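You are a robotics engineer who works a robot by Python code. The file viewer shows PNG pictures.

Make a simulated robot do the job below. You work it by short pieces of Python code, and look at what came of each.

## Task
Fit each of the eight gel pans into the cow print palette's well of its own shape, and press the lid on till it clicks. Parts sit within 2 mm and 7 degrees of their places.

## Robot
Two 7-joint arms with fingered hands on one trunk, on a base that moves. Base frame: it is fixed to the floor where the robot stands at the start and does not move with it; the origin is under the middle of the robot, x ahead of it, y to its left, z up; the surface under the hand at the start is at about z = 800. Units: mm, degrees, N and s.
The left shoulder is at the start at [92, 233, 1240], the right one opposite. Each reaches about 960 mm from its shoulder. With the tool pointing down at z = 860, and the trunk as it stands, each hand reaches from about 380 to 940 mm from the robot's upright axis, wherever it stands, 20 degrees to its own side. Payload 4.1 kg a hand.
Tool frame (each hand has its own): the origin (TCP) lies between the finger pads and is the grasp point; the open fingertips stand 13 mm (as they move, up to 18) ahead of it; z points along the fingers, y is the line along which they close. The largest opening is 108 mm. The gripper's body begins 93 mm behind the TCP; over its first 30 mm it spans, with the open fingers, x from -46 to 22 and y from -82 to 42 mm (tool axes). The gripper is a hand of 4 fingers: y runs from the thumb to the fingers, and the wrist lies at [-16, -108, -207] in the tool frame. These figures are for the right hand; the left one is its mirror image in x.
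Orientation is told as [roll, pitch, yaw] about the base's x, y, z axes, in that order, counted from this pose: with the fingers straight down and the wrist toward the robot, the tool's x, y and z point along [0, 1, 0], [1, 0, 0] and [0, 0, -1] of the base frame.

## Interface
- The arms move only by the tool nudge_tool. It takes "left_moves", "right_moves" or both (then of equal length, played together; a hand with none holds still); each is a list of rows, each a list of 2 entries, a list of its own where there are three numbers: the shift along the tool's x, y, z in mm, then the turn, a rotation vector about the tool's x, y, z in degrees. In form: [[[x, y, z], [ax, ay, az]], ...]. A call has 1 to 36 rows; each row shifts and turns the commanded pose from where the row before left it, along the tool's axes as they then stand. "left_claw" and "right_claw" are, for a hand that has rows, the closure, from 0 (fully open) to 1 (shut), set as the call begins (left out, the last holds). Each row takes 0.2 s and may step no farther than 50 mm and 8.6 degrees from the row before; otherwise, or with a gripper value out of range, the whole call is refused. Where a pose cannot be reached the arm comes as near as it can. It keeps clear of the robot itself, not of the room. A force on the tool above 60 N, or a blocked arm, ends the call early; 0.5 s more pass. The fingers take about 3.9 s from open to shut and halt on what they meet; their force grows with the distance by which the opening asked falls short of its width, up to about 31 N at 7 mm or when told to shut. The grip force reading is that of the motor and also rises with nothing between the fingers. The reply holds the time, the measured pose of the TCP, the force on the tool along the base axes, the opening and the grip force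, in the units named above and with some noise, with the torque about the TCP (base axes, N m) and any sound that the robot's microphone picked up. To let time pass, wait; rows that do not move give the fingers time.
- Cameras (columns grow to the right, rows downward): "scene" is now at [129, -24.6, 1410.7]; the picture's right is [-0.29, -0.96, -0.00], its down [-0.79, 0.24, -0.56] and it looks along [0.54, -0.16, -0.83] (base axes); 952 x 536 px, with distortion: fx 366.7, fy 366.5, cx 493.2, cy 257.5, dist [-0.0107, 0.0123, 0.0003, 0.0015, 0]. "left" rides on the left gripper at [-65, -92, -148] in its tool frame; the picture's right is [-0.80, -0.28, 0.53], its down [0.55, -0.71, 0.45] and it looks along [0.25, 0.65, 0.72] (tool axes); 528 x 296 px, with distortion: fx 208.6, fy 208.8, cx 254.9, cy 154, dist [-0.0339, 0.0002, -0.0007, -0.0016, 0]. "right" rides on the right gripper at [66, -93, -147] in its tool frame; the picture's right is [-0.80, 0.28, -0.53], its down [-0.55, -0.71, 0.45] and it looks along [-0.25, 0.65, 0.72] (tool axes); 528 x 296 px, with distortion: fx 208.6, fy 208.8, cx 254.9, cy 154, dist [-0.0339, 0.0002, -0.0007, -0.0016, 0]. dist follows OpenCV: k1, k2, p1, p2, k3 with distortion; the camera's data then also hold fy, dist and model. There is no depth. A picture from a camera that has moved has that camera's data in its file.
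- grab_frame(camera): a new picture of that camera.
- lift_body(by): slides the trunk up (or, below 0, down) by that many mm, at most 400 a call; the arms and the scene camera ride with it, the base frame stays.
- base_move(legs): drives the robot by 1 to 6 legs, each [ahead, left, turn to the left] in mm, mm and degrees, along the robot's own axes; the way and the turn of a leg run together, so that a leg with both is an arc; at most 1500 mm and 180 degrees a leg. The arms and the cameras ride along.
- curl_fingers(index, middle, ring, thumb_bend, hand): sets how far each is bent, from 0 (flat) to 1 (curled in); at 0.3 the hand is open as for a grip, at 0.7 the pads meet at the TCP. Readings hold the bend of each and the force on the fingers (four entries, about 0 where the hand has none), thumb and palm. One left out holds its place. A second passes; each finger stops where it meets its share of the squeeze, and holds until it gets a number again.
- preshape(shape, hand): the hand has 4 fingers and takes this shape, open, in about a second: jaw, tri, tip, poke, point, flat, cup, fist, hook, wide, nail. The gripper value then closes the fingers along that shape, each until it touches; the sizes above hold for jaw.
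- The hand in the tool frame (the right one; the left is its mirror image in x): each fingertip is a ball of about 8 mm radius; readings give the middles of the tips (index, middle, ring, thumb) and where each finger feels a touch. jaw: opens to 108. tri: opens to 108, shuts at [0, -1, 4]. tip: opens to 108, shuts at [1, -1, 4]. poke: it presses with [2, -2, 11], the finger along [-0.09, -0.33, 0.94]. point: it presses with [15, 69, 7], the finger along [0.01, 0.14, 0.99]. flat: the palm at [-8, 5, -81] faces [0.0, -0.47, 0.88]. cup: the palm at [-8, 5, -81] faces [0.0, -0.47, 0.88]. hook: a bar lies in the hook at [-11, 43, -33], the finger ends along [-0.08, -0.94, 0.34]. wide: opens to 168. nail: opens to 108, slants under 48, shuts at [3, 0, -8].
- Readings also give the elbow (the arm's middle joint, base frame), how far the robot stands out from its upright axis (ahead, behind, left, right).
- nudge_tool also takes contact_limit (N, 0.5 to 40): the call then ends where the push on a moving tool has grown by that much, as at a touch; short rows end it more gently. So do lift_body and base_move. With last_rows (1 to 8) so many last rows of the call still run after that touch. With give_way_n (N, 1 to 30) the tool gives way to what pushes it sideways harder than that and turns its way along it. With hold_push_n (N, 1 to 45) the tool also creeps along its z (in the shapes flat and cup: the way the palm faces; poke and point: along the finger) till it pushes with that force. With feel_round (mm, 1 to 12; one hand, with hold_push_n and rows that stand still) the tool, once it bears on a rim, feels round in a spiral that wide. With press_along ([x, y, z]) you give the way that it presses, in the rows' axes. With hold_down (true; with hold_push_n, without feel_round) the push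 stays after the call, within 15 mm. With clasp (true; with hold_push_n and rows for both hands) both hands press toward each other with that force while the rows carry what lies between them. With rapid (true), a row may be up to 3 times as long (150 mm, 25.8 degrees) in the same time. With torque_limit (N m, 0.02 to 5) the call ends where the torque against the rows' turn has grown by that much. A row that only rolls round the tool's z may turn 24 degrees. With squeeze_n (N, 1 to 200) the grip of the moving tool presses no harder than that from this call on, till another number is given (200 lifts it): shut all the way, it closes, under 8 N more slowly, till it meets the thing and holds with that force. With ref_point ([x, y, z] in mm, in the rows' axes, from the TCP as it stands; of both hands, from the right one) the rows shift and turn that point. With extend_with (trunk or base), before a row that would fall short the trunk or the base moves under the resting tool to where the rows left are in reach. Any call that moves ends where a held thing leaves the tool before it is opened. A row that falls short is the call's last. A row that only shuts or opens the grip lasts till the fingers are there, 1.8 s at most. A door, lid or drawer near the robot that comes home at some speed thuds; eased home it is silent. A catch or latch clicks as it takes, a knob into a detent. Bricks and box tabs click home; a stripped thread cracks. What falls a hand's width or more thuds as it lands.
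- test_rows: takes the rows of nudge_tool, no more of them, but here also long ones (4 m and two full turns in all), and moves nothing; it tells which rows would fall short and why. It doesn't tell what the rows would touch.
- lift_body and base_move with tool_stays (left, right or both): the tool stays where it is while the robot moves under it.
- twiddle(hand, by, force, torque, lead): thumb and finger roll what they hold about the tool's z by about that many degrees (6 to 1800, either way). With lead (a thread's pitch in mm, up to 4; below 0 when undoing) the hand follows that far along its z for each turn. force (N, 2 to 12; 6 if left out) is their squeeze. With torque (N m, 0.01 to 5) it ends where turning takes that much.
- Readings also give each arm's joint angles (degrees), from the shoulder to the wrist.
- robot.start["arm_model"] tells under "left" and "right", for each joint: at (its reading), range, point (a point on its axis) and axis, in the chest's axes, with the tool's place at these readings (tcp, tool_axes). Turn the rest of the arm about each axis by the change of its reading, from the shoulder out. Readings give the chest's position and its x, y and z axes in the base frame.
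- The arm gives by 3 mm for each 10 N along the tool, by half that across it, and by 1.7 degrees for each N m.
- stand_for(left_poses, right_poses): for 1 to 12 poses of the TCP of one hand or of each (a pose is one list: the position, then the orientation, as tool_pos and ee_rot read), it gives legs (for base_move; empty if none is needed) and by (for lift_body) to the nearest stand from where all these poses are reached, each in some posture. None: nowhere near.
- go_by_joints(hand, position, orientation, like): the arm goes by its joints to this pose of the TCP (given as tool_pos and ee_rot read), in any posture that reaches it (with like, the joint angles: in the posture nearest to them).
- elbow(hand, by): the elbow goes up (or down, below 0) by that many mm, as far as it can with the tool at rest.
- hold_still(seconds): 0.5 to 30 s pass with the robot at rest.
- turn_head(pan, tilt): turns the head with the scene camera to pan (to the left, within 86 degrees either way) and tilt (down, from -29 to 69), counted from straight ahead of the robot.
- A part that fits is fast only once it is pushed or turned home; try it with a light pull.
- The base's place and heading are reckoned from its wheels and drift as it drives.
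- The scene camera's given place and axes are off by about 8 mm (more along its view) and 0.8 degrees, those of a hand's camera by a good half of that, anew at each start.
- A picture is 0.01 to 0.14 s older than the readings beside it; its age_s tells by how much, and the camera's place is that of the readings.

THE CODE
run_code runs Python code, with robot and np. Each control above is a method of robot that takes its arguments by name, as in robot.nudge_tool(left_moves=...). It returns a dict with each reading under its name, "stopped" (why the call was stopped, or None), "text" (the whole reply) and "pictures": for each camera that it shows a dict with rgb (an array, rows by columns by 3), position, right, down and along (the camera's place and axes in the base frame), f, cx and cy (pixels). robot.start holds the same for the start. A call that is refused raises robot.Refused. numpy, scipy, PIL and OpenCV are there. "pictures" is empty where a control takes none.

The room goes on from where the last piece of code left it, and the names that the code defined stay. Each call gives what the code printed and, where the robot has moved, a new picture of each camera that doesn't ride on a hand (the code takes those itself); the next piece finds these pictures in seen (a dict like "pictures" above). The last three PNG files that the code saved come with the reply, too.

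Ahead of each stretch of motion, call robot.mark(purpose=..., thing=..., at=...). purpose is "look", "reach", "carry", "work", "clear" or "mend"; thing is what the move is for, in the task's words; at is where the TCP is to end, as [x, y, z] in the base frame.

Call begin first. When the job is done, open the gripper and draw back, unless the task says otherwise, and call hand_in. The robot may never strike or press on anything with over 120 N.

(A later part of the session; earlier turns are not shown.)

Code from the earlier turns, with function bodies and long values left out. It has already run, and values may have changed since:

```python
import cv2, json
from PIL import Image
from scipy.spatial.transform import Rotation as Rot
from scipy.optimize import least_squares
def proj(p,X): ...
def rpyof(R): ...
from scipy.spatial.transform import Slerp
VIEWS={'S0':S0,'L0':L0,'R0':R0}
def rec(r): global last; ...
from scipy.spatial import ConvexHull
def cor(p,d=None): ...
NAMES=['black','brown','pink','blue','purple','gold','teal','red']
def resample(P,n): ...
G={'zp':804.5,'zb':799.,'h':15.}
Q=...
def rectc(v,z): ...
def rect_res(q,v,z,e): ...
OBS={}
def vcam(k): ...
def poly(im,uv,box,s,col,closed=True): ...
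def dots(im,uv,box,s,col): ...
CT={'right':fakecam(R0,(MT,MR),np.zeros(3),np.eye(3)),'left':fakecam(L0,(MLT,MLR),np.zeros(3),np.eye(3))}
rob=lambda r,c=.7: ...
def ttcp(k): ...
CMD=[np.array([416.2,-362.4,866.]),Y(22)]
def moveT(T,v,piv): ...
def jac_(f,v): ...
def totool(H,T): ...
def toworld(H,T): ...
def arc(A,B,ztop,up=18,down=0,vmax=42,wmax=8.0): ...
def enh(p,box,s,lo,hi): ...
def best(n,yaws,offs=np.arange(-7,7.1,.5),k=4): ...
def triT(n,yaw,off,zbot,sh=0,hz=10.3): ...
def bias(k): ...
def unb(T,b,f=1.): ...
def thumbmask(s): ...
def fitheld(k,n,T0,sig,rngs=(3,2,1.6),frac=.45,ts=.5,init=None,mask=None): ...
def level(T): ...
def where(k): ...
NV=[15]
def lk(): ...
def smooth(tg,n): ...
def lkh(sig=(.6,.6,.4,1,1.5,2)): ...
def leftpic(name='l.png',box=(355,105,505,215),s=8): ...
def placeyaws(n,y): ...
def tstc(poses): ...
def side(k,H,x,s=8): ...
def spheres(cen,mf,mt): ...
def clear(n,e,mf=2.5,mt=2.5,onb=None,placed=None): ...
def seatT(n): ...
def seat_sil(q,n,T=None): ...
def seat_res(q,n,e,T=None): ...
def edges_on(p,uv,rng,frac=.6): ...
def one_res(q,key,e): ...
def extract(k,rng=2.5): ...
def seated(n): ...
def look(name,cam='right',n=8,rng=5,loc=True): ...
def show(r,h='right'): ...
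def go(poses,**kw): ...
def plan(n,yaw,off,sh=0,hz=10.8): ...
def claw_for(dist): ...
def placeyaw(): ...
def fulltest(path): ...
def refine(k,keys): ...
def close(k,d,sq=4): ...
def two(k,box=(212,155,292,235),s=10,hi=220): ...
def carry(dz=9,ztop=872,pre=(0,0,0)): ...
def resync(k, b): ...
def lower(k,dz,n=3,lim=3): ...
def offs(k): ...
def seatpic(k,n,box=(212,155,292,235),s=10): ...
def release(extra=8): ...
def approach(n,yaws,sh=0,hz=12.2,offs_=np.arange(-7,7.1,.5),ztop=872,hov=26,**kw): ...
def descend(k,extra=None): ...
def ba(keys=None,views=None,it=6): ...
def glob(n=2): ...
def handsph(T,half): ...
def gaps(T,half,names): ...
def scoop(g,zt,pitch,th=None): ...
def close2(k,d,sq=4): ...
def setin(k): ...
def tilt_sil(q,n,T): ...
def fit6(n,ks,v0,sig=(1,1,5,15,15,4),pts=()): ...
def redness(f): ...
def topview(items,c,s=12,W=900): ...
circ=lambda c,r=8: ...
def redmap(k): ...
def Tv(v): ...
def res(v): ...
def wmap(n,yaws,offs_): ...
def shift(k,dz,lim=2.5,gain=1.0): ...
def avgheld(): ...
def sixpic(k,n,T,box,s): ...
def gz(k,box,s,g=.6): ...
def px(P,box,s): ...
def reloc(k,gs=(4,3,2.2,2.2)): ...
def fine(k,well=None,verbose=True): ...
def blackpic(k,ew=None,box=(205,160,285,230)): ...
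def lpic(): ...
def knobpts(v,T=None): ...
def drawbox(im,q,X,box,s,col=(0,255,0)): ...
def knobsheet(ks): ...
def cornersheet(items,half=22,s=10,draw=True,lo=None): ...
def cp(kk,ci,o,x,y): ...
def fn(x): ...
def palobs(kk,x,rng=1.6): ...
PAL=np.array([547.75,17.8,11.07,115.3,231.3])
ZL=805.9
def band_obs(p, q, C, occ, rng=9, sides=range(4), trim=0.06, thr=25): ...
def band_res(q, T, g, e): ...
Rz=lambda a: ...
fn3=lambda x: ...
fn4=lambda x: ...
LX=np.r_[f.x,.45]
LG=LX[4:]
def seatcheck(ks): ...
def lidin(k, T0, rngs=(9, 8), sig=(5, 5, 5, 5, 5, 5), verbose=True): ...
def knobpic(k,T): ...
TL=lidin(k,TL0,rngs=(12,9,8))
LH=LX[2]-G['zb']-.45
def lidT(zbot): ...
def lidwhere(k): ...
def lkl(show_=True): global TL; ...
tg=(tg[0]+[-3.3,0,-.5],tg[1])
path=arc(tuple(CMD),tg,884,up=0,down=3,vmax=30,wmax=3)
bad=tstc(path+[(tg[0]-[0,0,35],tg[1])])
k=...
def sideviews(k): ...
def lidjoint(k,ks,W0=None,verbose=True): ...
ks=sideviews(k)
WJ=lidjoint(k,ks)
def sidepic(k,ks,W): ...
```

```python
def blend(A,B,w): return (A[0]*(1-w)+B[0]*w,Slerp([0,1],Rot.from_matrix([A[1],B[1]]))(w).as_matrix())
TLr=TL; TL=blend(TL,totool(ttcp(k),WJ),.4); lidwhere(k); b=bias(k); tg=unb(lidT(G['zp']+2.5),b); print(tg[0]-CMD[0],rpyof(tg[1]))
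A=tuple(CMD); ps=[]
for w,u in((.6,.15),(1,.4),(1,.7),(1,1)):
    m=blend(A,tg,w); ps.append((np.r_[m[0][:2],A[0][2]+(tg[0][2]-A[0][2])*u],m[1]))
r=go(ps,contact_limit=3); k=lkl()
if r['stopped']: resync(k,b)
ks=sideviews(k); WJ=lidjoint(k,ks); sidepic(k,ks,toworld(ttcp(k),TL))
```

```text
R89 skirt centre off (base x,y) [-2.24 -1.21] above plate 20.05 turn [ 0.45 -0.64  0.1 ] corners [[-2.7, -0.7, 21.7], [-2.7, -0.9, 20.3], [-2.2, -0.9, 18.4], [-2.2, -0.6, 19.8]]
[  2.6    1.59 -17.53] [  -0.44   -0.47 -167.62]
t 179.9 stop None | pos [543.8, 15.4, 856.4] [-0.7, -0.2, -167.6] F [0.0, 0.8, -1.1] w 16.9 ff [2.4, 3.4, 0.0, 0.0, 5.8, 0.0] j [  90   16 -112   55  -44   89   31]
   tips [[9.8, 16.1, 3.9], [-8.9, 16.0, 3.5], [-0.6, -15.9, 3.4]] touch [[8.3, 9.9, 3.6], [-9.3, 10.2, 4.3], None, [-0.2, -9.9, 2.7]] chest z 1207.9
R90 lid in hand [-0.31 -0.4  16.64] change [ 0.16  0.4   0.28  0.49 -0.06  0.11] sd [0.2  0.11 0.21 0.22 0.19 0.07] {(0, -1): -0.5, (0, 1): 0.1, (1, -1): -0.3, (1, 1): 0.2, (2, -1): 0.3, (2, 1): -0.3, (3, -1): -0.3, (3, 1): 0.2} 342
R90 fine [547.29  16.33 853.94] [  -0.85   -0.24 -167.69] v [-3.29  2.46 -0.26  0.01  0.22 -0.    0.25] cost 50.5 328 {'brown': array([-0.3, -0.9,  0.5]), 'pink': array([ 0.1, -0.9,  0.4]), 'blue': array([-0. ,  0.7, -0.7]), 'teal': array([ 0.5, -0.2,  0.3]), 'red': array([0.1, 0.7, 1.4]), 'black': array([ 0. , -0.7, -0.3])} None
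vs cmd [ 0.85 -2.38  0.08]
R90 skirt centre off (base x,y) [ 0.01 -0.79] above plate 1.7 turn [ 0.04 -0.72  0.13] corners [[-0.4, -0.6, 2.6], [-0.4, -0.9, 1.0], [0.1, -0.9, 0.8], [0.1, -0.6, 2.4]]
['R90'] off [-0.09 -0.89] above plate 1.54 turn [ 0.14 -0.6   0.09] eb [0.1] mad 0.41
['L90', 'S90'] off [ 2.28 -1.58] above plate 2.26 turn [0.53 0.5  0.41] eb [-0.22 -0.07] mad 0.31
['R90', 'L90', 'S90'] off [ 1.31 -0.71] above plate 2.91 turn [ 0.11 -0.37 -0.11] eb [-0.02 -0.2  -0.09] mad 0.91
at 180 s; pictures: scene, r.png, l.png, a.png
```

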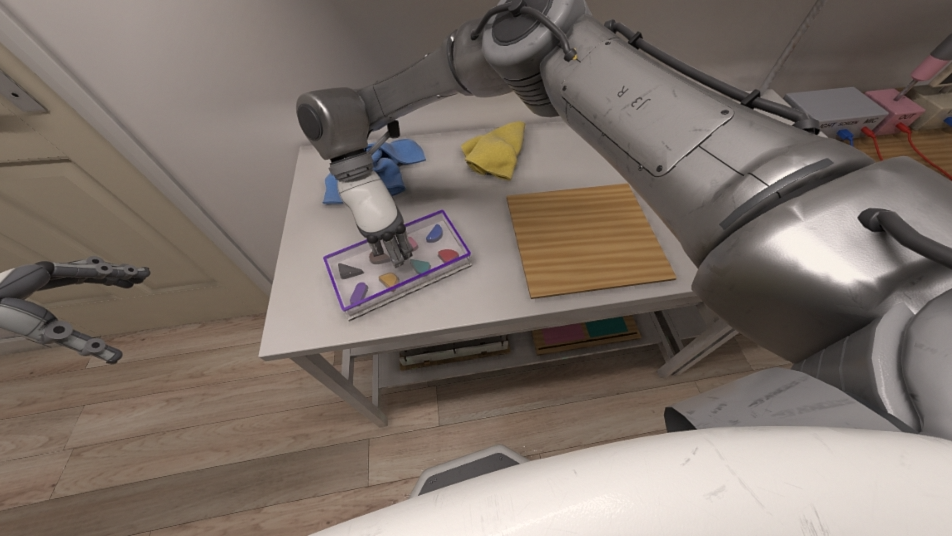

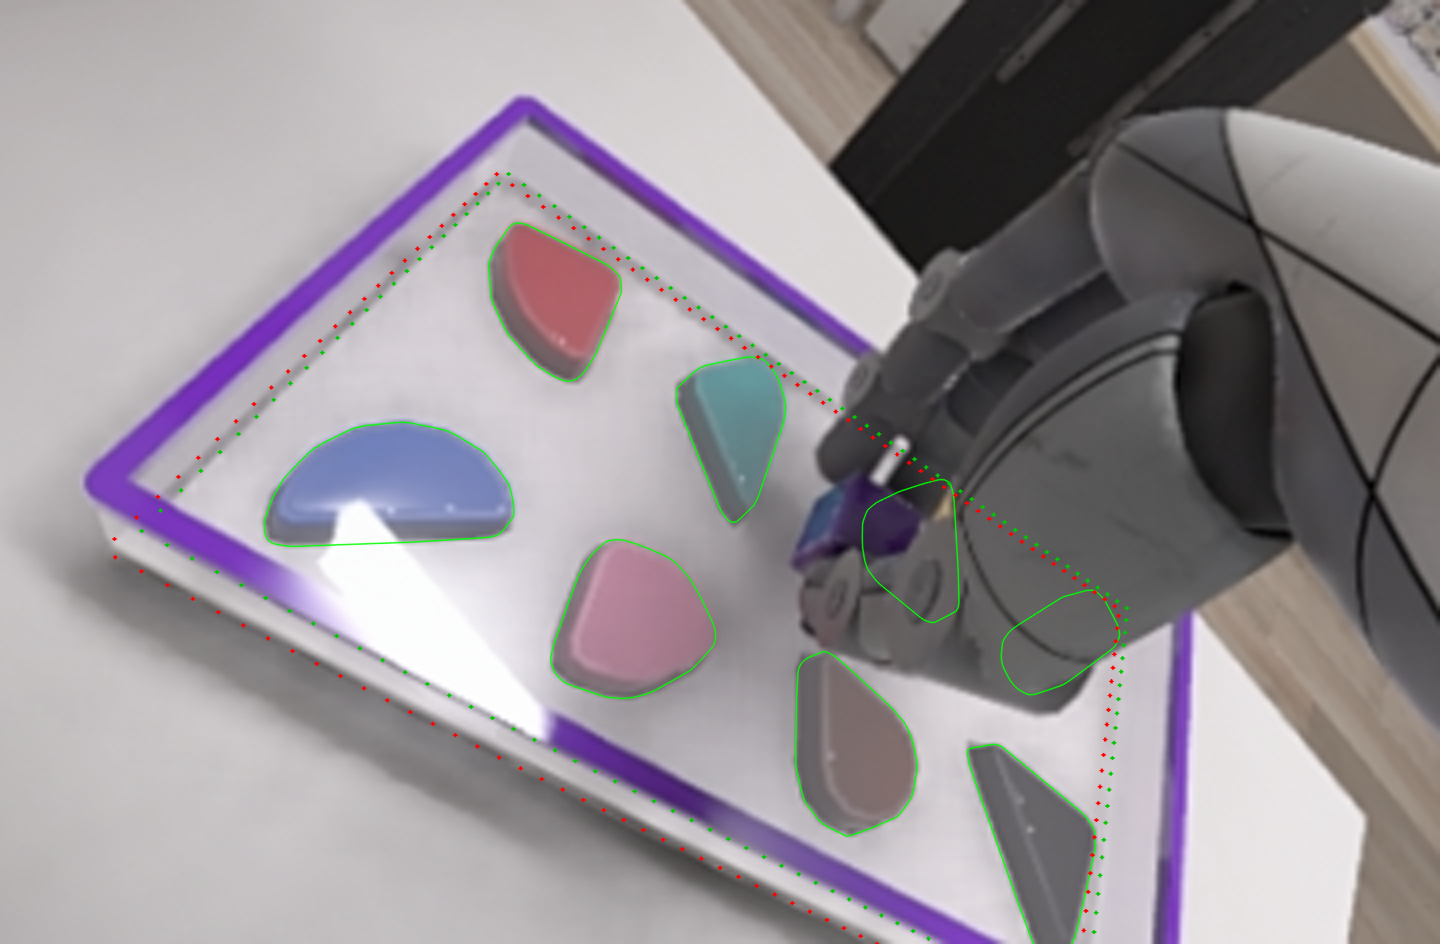

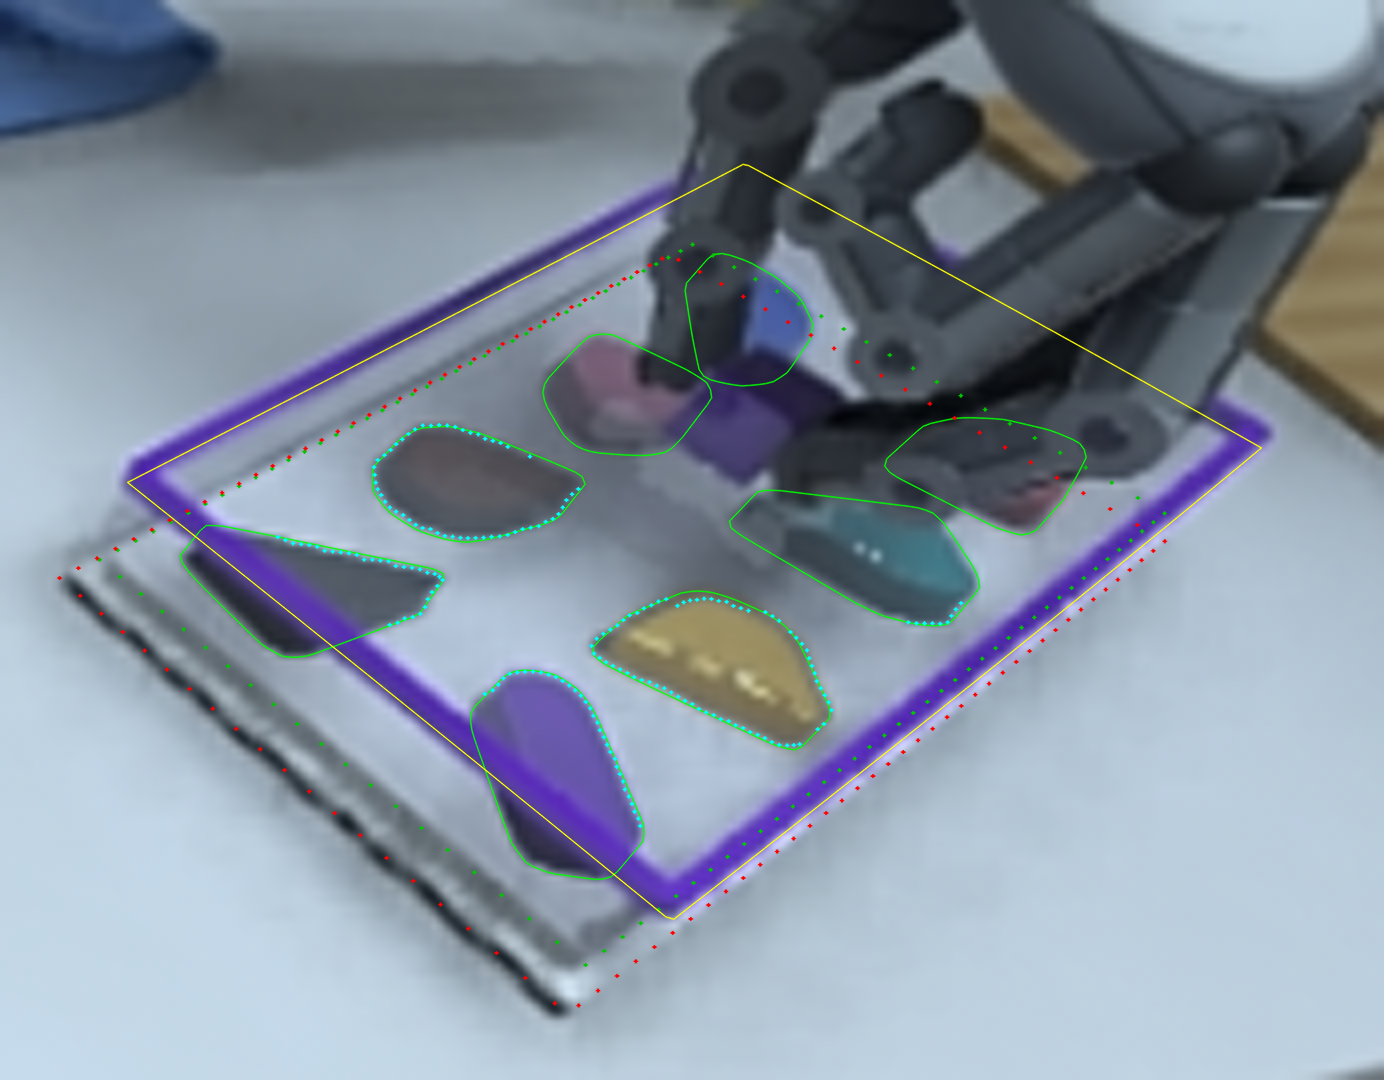

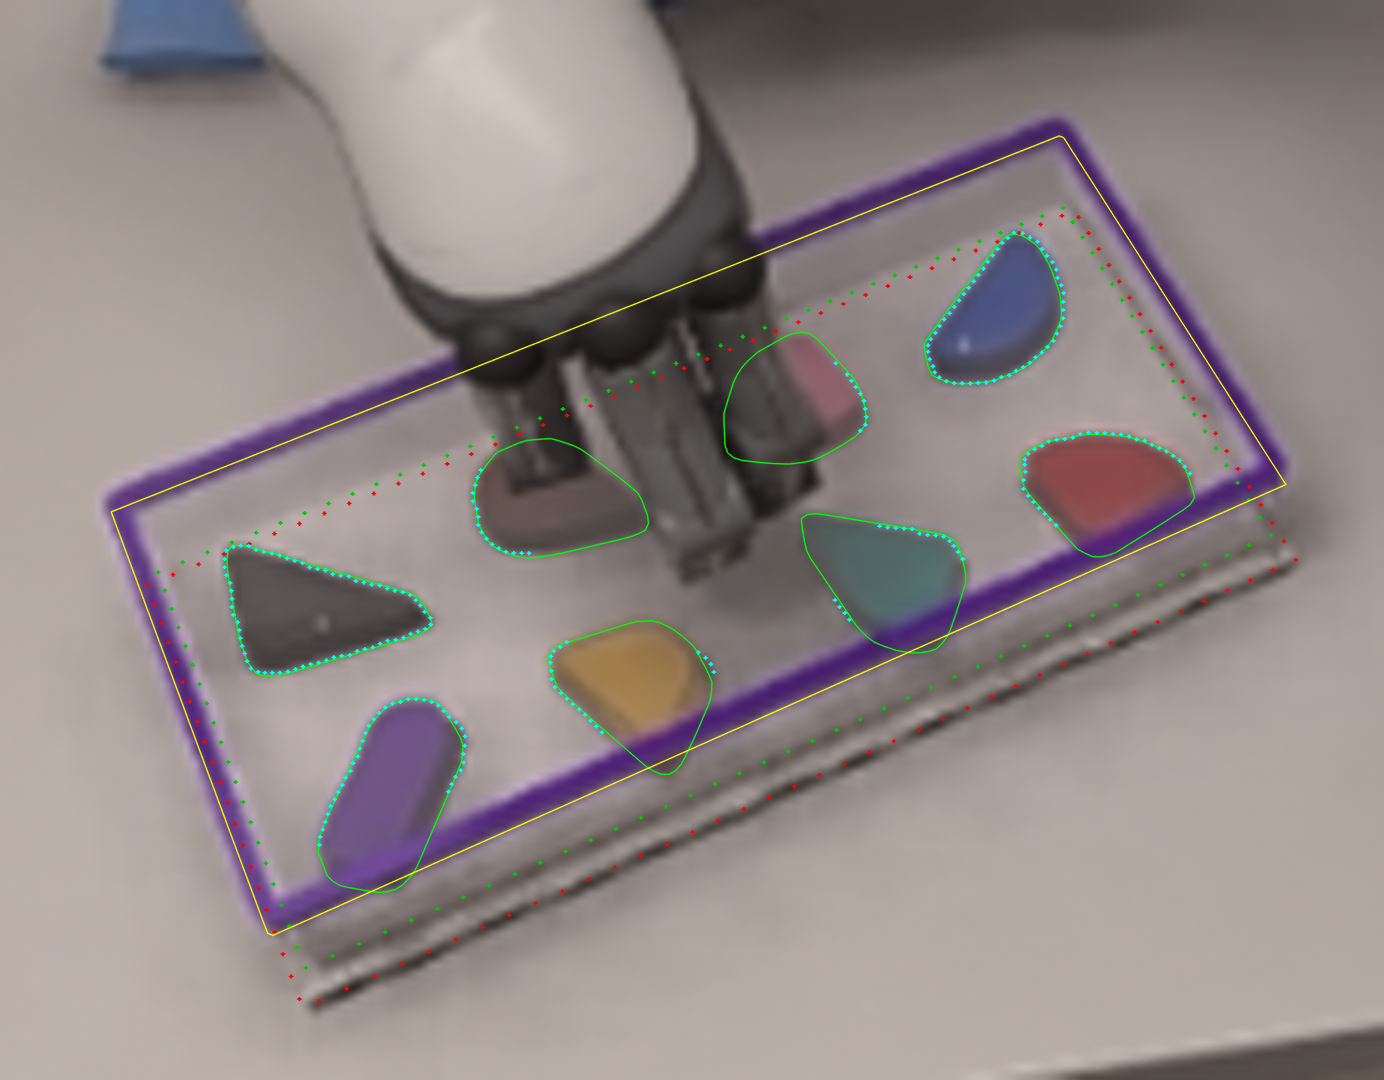

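```python
def lidcorners(k,W,name='b.png'):
    rows=[]
    for draw in(0,1):
        ims=[]
        for box in((52,160,112,220),(135,72,195,132),(175,235,235,295)):
            im=enh(VIEWS[k],box,9,120,235); q=vcam(k)
            if draw:
                dots(im,proj(q,resample(rectc(PAL,G['zp']),300)).clip(-999,2000),box,9,(0,200,0)); dots(im,proj(q,resample(rectc(PAL+[0,0,0,8.3,8.3],ZL),300)).clip(-999,2000),box,9,(255,0,0))
                for d,col in((0,(0,0,255)),(6,(255,160,0))): dots(im,proj(q,resample(rectc(np.r_[0,0,0,123.7-d,239.6-d],-LH),300)@W[1].T+W[0]).clip(-999,2000),box,9,col)
            ims.append(im)
        rows.append(np.hstack(ims))
    Image.fromarray(np.vstack(rows)).save(name)
lidcorners(k,toworld(ttcp(k),TL))
# palette edges in the side views, against the model
for kk in ks+['L84','S84']:
    a,b_=palobs(kk,np.r_[PAL,4.15,ZL]); q=vcam(kk)
    for e,v,z,nm in((a,PAL,G['zp'],'top'),(b_,PAL+[0,0,0,8.3,8.3],ZL,'ledge')):
        if e is not None: mm=rect_res(q,v,z,e)[0]; print(kk,nm,{int(i):(int((e[:,4]==i).sum()),float(np.median(mm[e[:,4]==i]).round(2))) for i in set(e[:,4])})
```

```text
L90 top {0: (32, -2.24)}
L90 ledge {0: (41, -2.03)}
S90 top {1: (24, -0.59)}
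S90 ledge {1: (79, -0.88)}
L84 top {0: (30, -1.7), 2: (10, 2.15)}
L84 ledge {0: (41, -1.54)}
S84 top {1: (65, -0.5)}
S84 ledge {1: (79, -0.58)}
at 180 s; pictures: b.png
```

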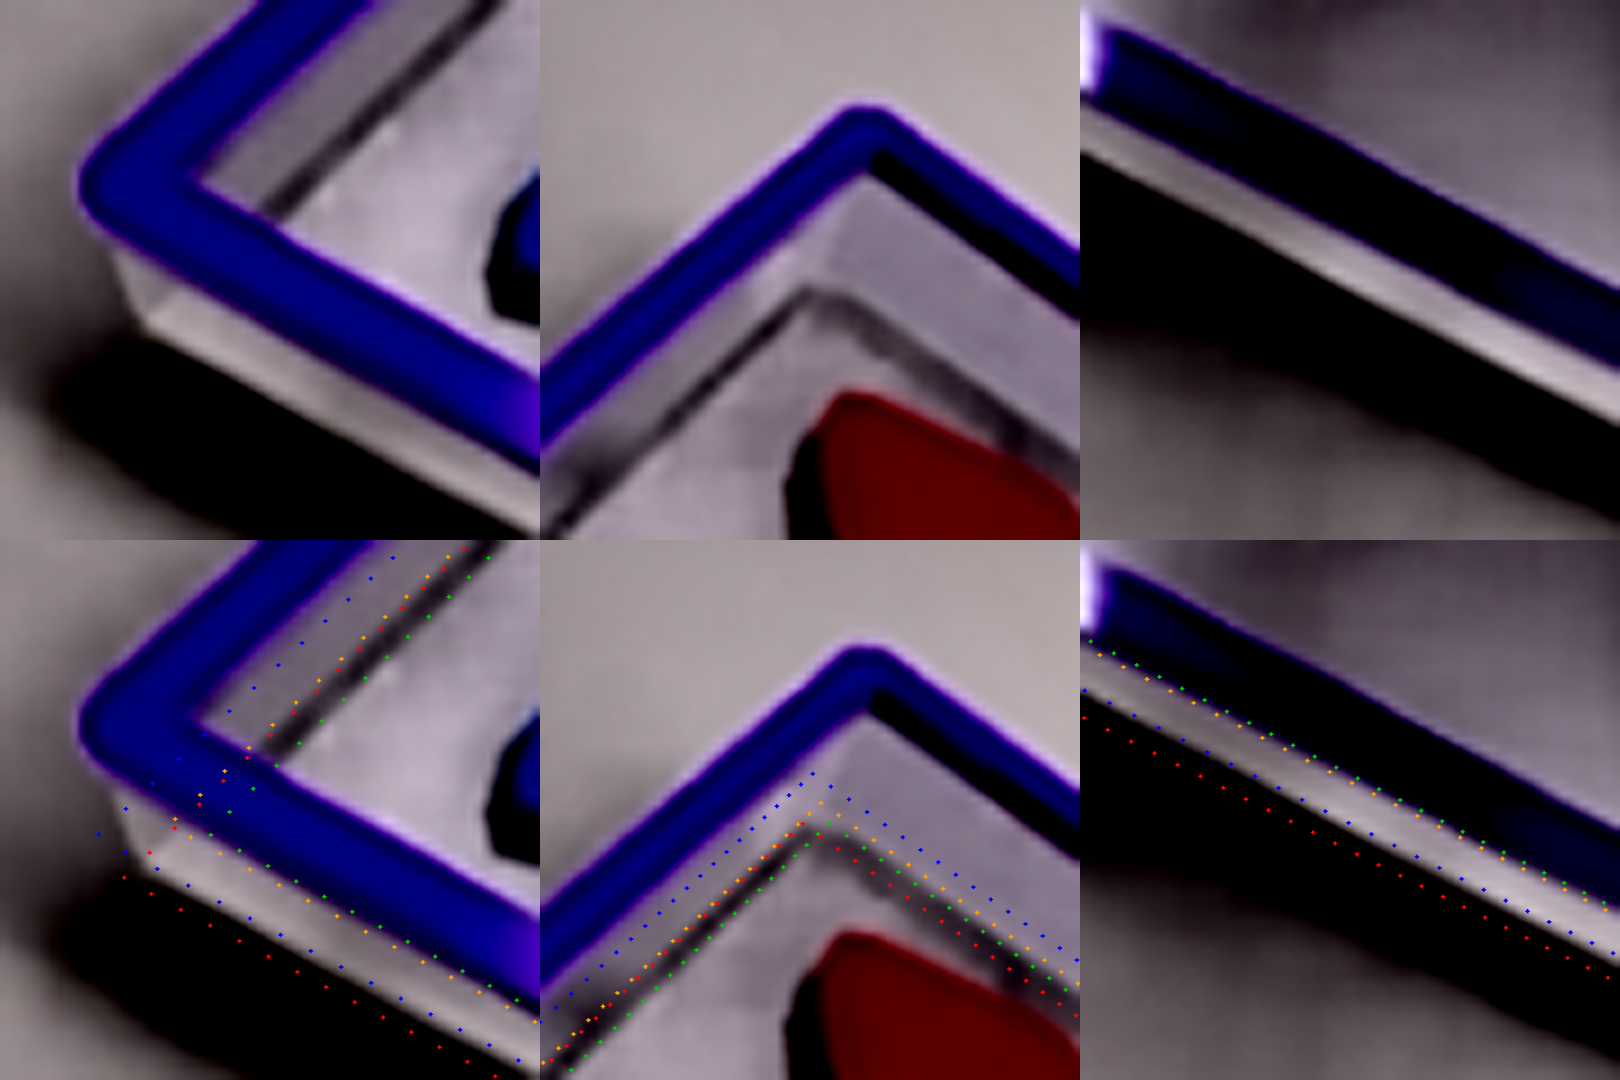

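```python
b=bias(k); p0=CMD[0].copy(); d=np.array([-.9,.9,0])
r=go([(p0+d-[0,0,z],CMD[1]) for z in(.6,2.5,4.5,6.5,8.5,10.5)],contact_limit=3.5); print([l for l in r['text'].split('\n') if not l.startswith(('left','right_j','right_e','chest','trunk','head','stands','robot'))]); k=lkl()
if r['stopped']: resync(k,b)
ks=sideviews(k); WJ=lidjoint(k,ks); sidepic(k,ks,toworld(ttcp(k),TL))
```

```text
t 181.9 stop stopped in row 6 (right hand): the force on the tool changed by as much as was asked; the commanded pose now lies on the row's line, as far along as the tool got | pos [544.4, 16.1, 846.6] [-0.7, -0.2, -167.6] F [-0.2, -2.3, 1.0] w 16.8 ff [2.5, 4.2, 0.0, 0.0, 5.6, 0.0] j [  89   15 -112   54  -44   89   30]
   tips [[9.1, 17.3, 3.7], [-8.9, 16.0, 3.5], [-0.6, -15.9, 3.4]] touch [[8.9, 11.3, 3.5], [-8.7, 11.1, 4.2], None, [0.2, -8.8, 3.3]] chest z 1207.5
['time_s: 181.9', 'right_tool_pos: [544.4, 16.1, 846.6]', 'right_wrist_force: [-0.2, -2.3, 1.0]', 'right_moment: [-0.05, 0.02, -0.02]', 'right_gripper_width: 16.8', 'right_grasp_force: 7.5', 'right_shape: tri', 'right_bend: [0.64, 0.64, 1.0, 0.64]', 'right_finger forces: [2.5, 4.2, 0.0, 0.0, 5.6, 0.0]', 'right_fingertips: [[9.1, 17.3, 3.7], [-8.9, 16.0, 3.5], [-26.9, -4.1, -71.0], [-0.6, -15.9, 3.4]]', 'right_touch: [[8.9, 11.3, 3.5], [-8.7, 11.1, 4.2], -, [0.2, -8.8, 3.3]]', "right joints allow a turn about the tool's z of: [220.0, -330.0]", "stopped in row 6 (right hand): the force on the tool changed by as much as was asked; the commanded pose now lies on the row's line, as far along as the tool got"]
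R91 lid in hand [-0.09  0.   16.27] change [ 0.21  0.4  -0.36 -0.18 -0.08  0.04] sd [0.2  0.11 0.21 0.21 0.19 0.07] {(0, -1): -0.4, (0, 1): 0.1, (1, -1): -0.3, (1, 1): 0.2, (2, -1): 0.3, (2, 1): -0.2, (3, -1): -0.3, (3, 1): 0.2} 344
R91 fine [546.81  17.66 845.38] [  -0.88   -0.19 -167.73] v [-2.87  1.71 -0.42 -0.08  0.31 -0.03  0.23] cost 50.5 329 {'brown': array([-0. , -1. ,  0.5]), 'pink': array([ 0.1, -1. ,  0.1]), 'blue': array([-0.1,  0.6, -0.6]), 'teal': array([ 0.7,  0. , -0. ]), 'red': array([0.1, 0.7, 1.4]), 'black': array([ 0.1, -0.7, -0.1])} None
vs cmd [ 1.27 -1.95  2.02]
R91 skirt centre off (base x,y) [-0.86  0.28] above plate -6.49 turn [ 0.15 -0.58  0.06] corners [[-0.9, 0.5, -5.5], [-0.9, 0.4, -6.8], [-0.7, 0.4, -7.4], [-0.7, 0.5, -6.2]]
['R91'] off [-0.91  0.24] above plate -6.56 turn [ 0.19 -0.53  0.04] eb [0.06] mad 0.43
['L91', 'S91'] off [ 1.36 -0.6 ] above plate -6.28 turn [0.44 0.8  0.24] eb [-0.18 -0.11] mad 0.3
['R91', 'L91', 'S91'] off [0.32 0.31] above plate -5.49 turn [ 0.23 -0.05 -0.23] eb [-0.08 -0.15 -0.12] mad 0.94
at 182 s; pictures: scene, r.png, l.png, a.png
```

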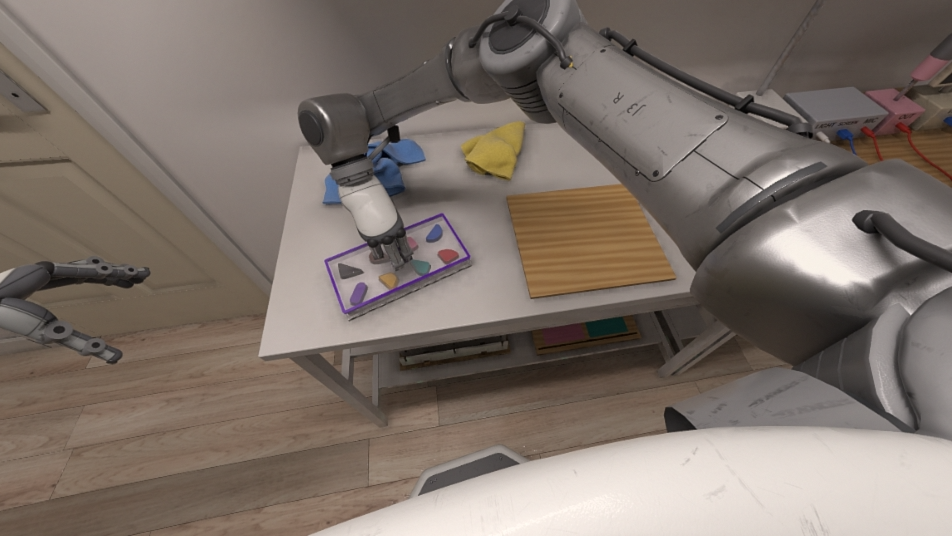

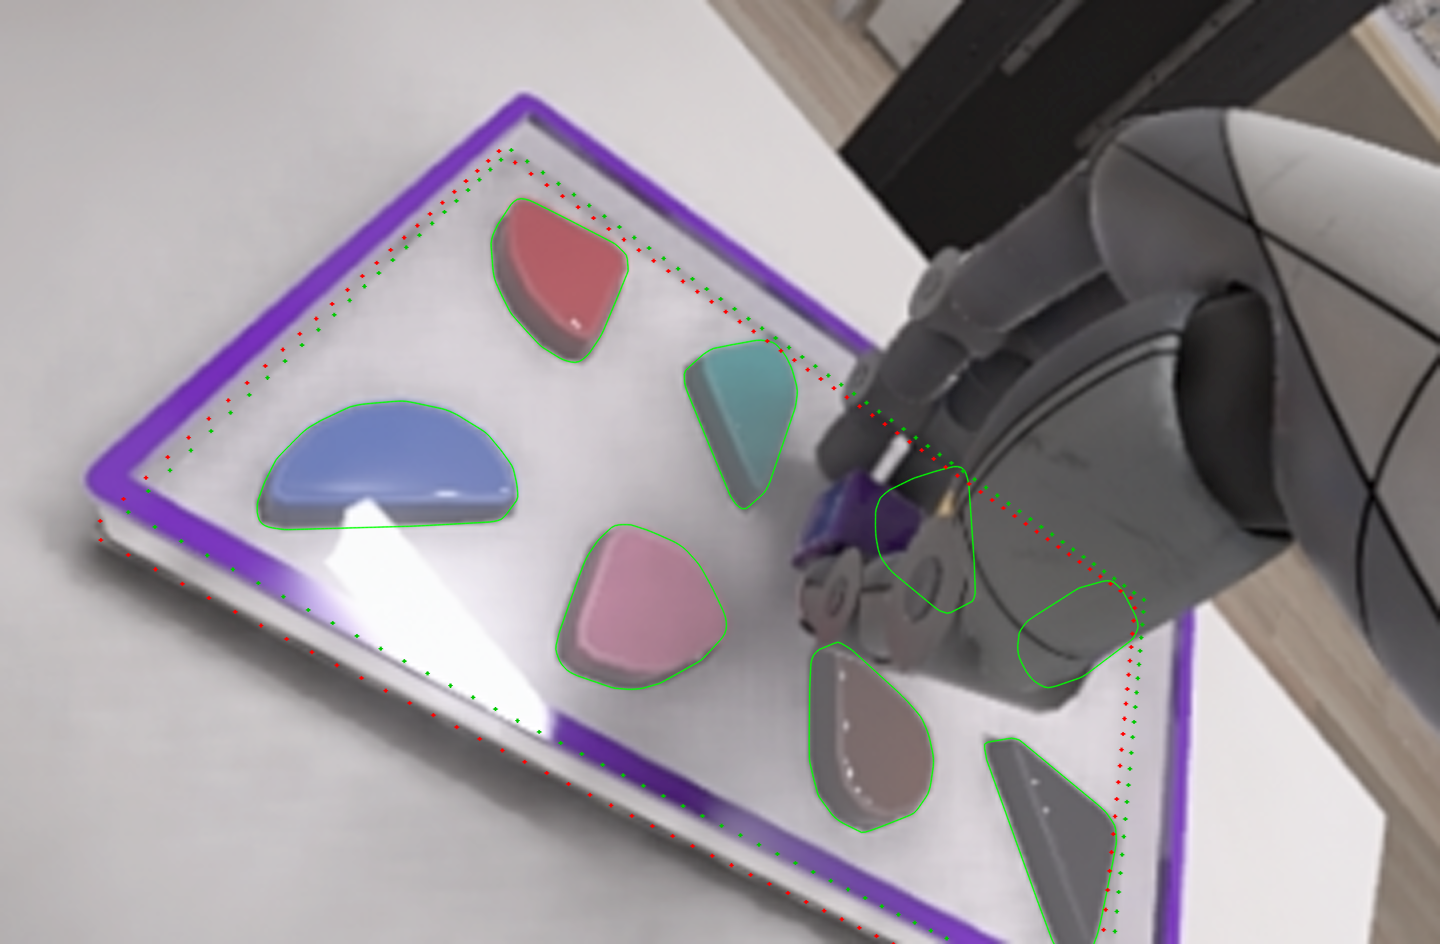

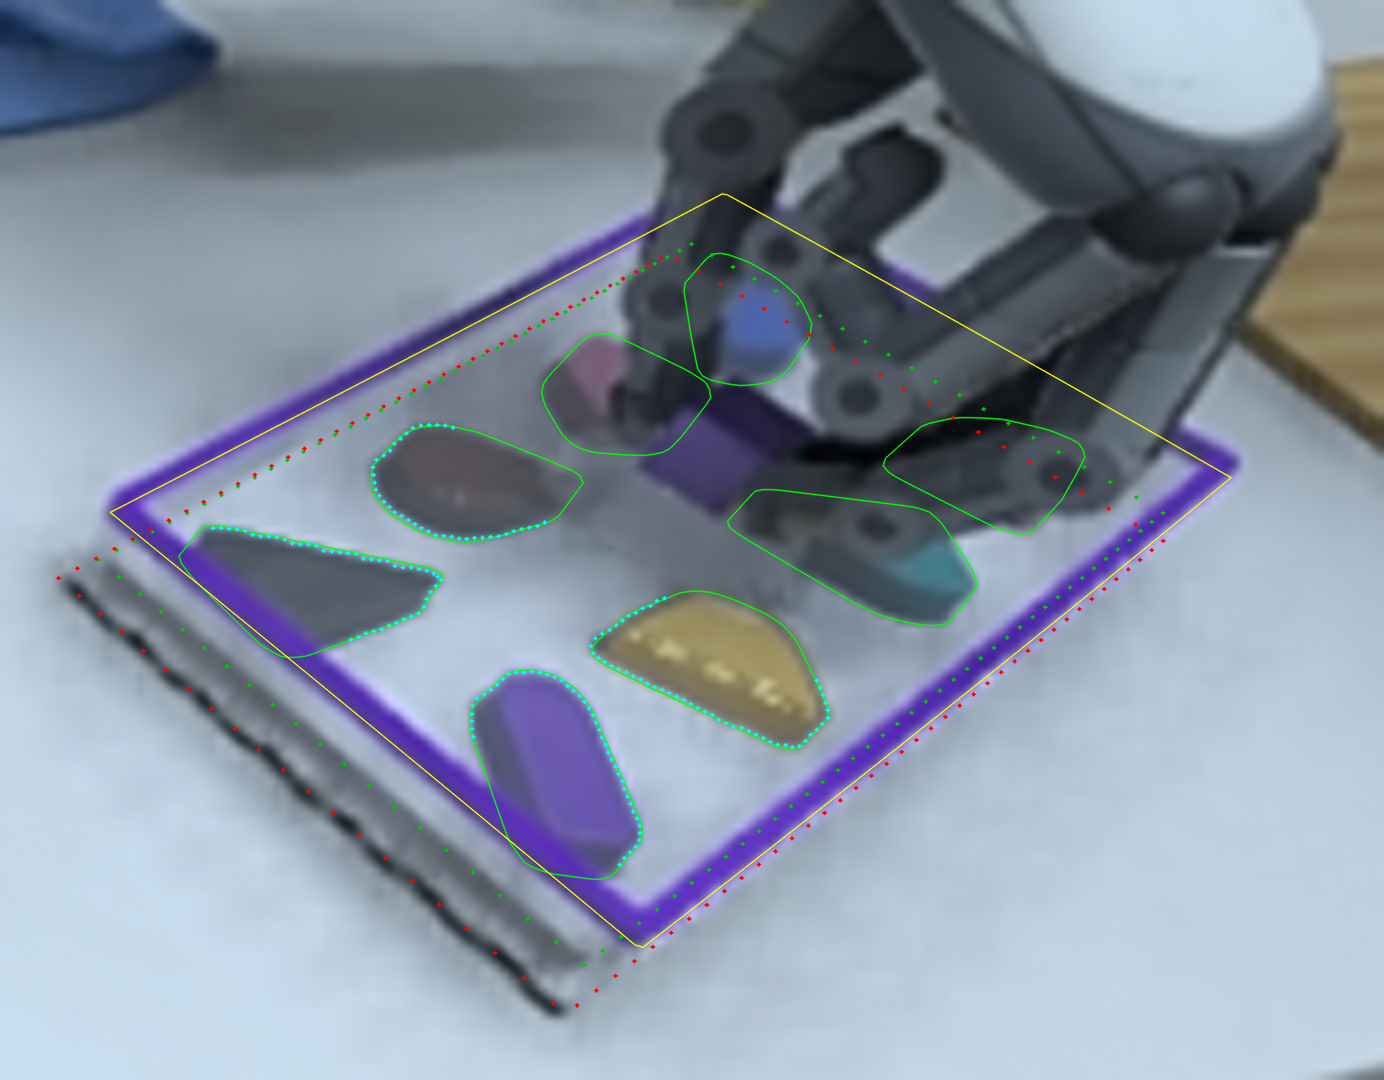

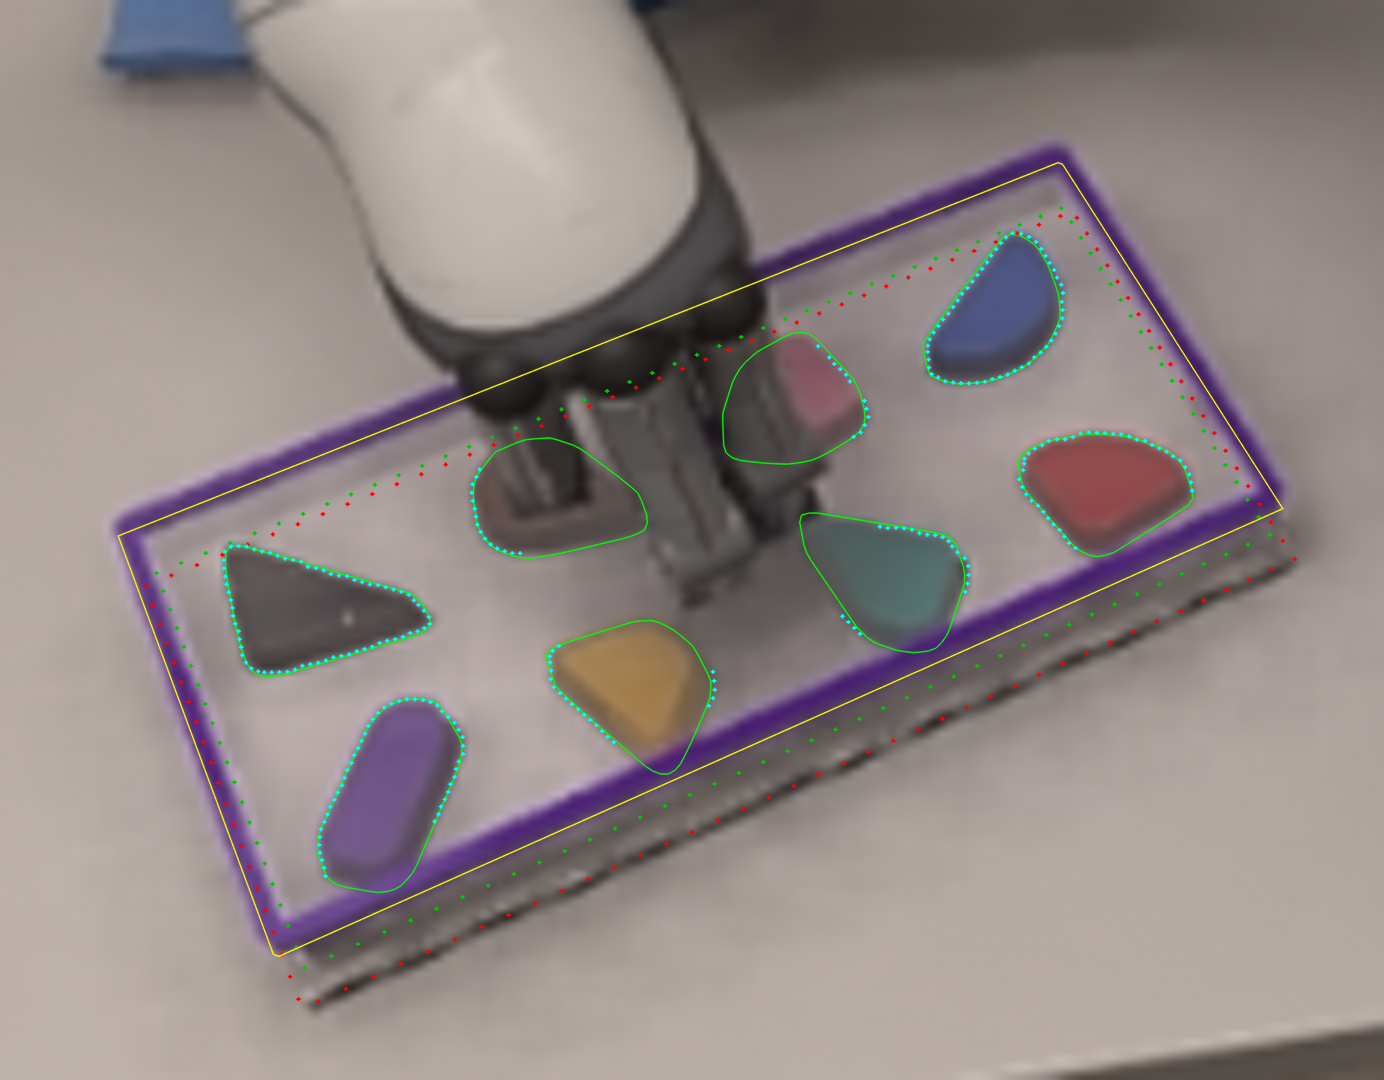

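```python
def brief(r): print([l for l in r['text'].split('\n') if not l.startswith(('left','right_j','right j','right_e','chest','trunk','head','stands','robot','right_sh','right_b'))])
robot.mark(purpose='work',thing='lid',at=[PAL[0],PAL[1],843.])
d=(CMD[1].T@np.array([0,-.4,0])).round(3).tolist()
r=rec(robot.nudge_tool(right_moves=[[d,[0,0,0]]]+[[[0,0,0],[0,0,0]]]*5,hold_push_n=18)); brief(r); k=lkl(); knobpic(k,TL); leftpic(box=(350,85,520,215),s=7)
```

```text
['time_s: 183.6', 'right_tool_pos: [545.0, 16.0, 843.5]', 'right_wrist_force: [-2.0, -0.5, 14.6]', 'right_mean force: [-1.2, -1.84, 12.99]', 'right_moment: [0.04, 0.01, 0.1]', 'right_gripper_width: 18.8', 'right_grasp_force: 7.1', 'right_finger forces: [3.4, 5.9, 0.0, 0.0, 9.4, 0.0]', 'right_fingertips: [[9.1, 16.4, 3.8], [-9.1, 15.7, 2.7], [-26.9, -4.1, -71.0], [-0.6, -15.9, 3.4]]', 'right_touch: [[9.2, 11.5, 4.3], [-8.5, 11.7, 2.9], -, [0.9, -11.9, 5.5]]']
R92 lid in hand [ 0.18  0.08 12.77] change [ 0.27  0.08 -3.5  -0.28 -0.04  0.14] sd [0.2  0.11 0.21 0.21 0.18 0.07] {(0, -1): 0.5, (0, 1): -0.0, (1, -1): -0.3, (1, 1): 0.1, (2, -1): 0.3, (2, 1): -0.2, (3, -1): -0.3, (3, 1): 0.2} 344
R92 fine [546.63  17.87 841.55] [  -0.94    0.   -167.65] v [-2.27  1.65 -0.63 -0.06  0.16  0.05  0.19] cost 51.8 331 {'brown': array([-0. , -0.9,  0.4]), 'pink': array([ 0.2, -1. ,  0.4]), 'blue': array([-0.1,  0.7, -0.6]), 'teal': array([ 0.7,  0.1, -0.2]), 'red': array([0.1, 0.8, 1.4]), 'black': array([ 0. , -0.6, -0.5])} None
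vs cmd [ 1.09 -1.74 -3.76]
R92 skirt centre off (base x,y) [-1.04  0.21] above plate -6.83 turn [ 0.25 -0.5  -0.  ] corners [[-1.0, 0.4, -5.8], [-1.0, 0.4, -6.8], [-1.0, 0.4, -7.9], [-1.0, 0.4, -6.8]]
at 184 s; pictures: scene, r.png, b.png, l.png
```

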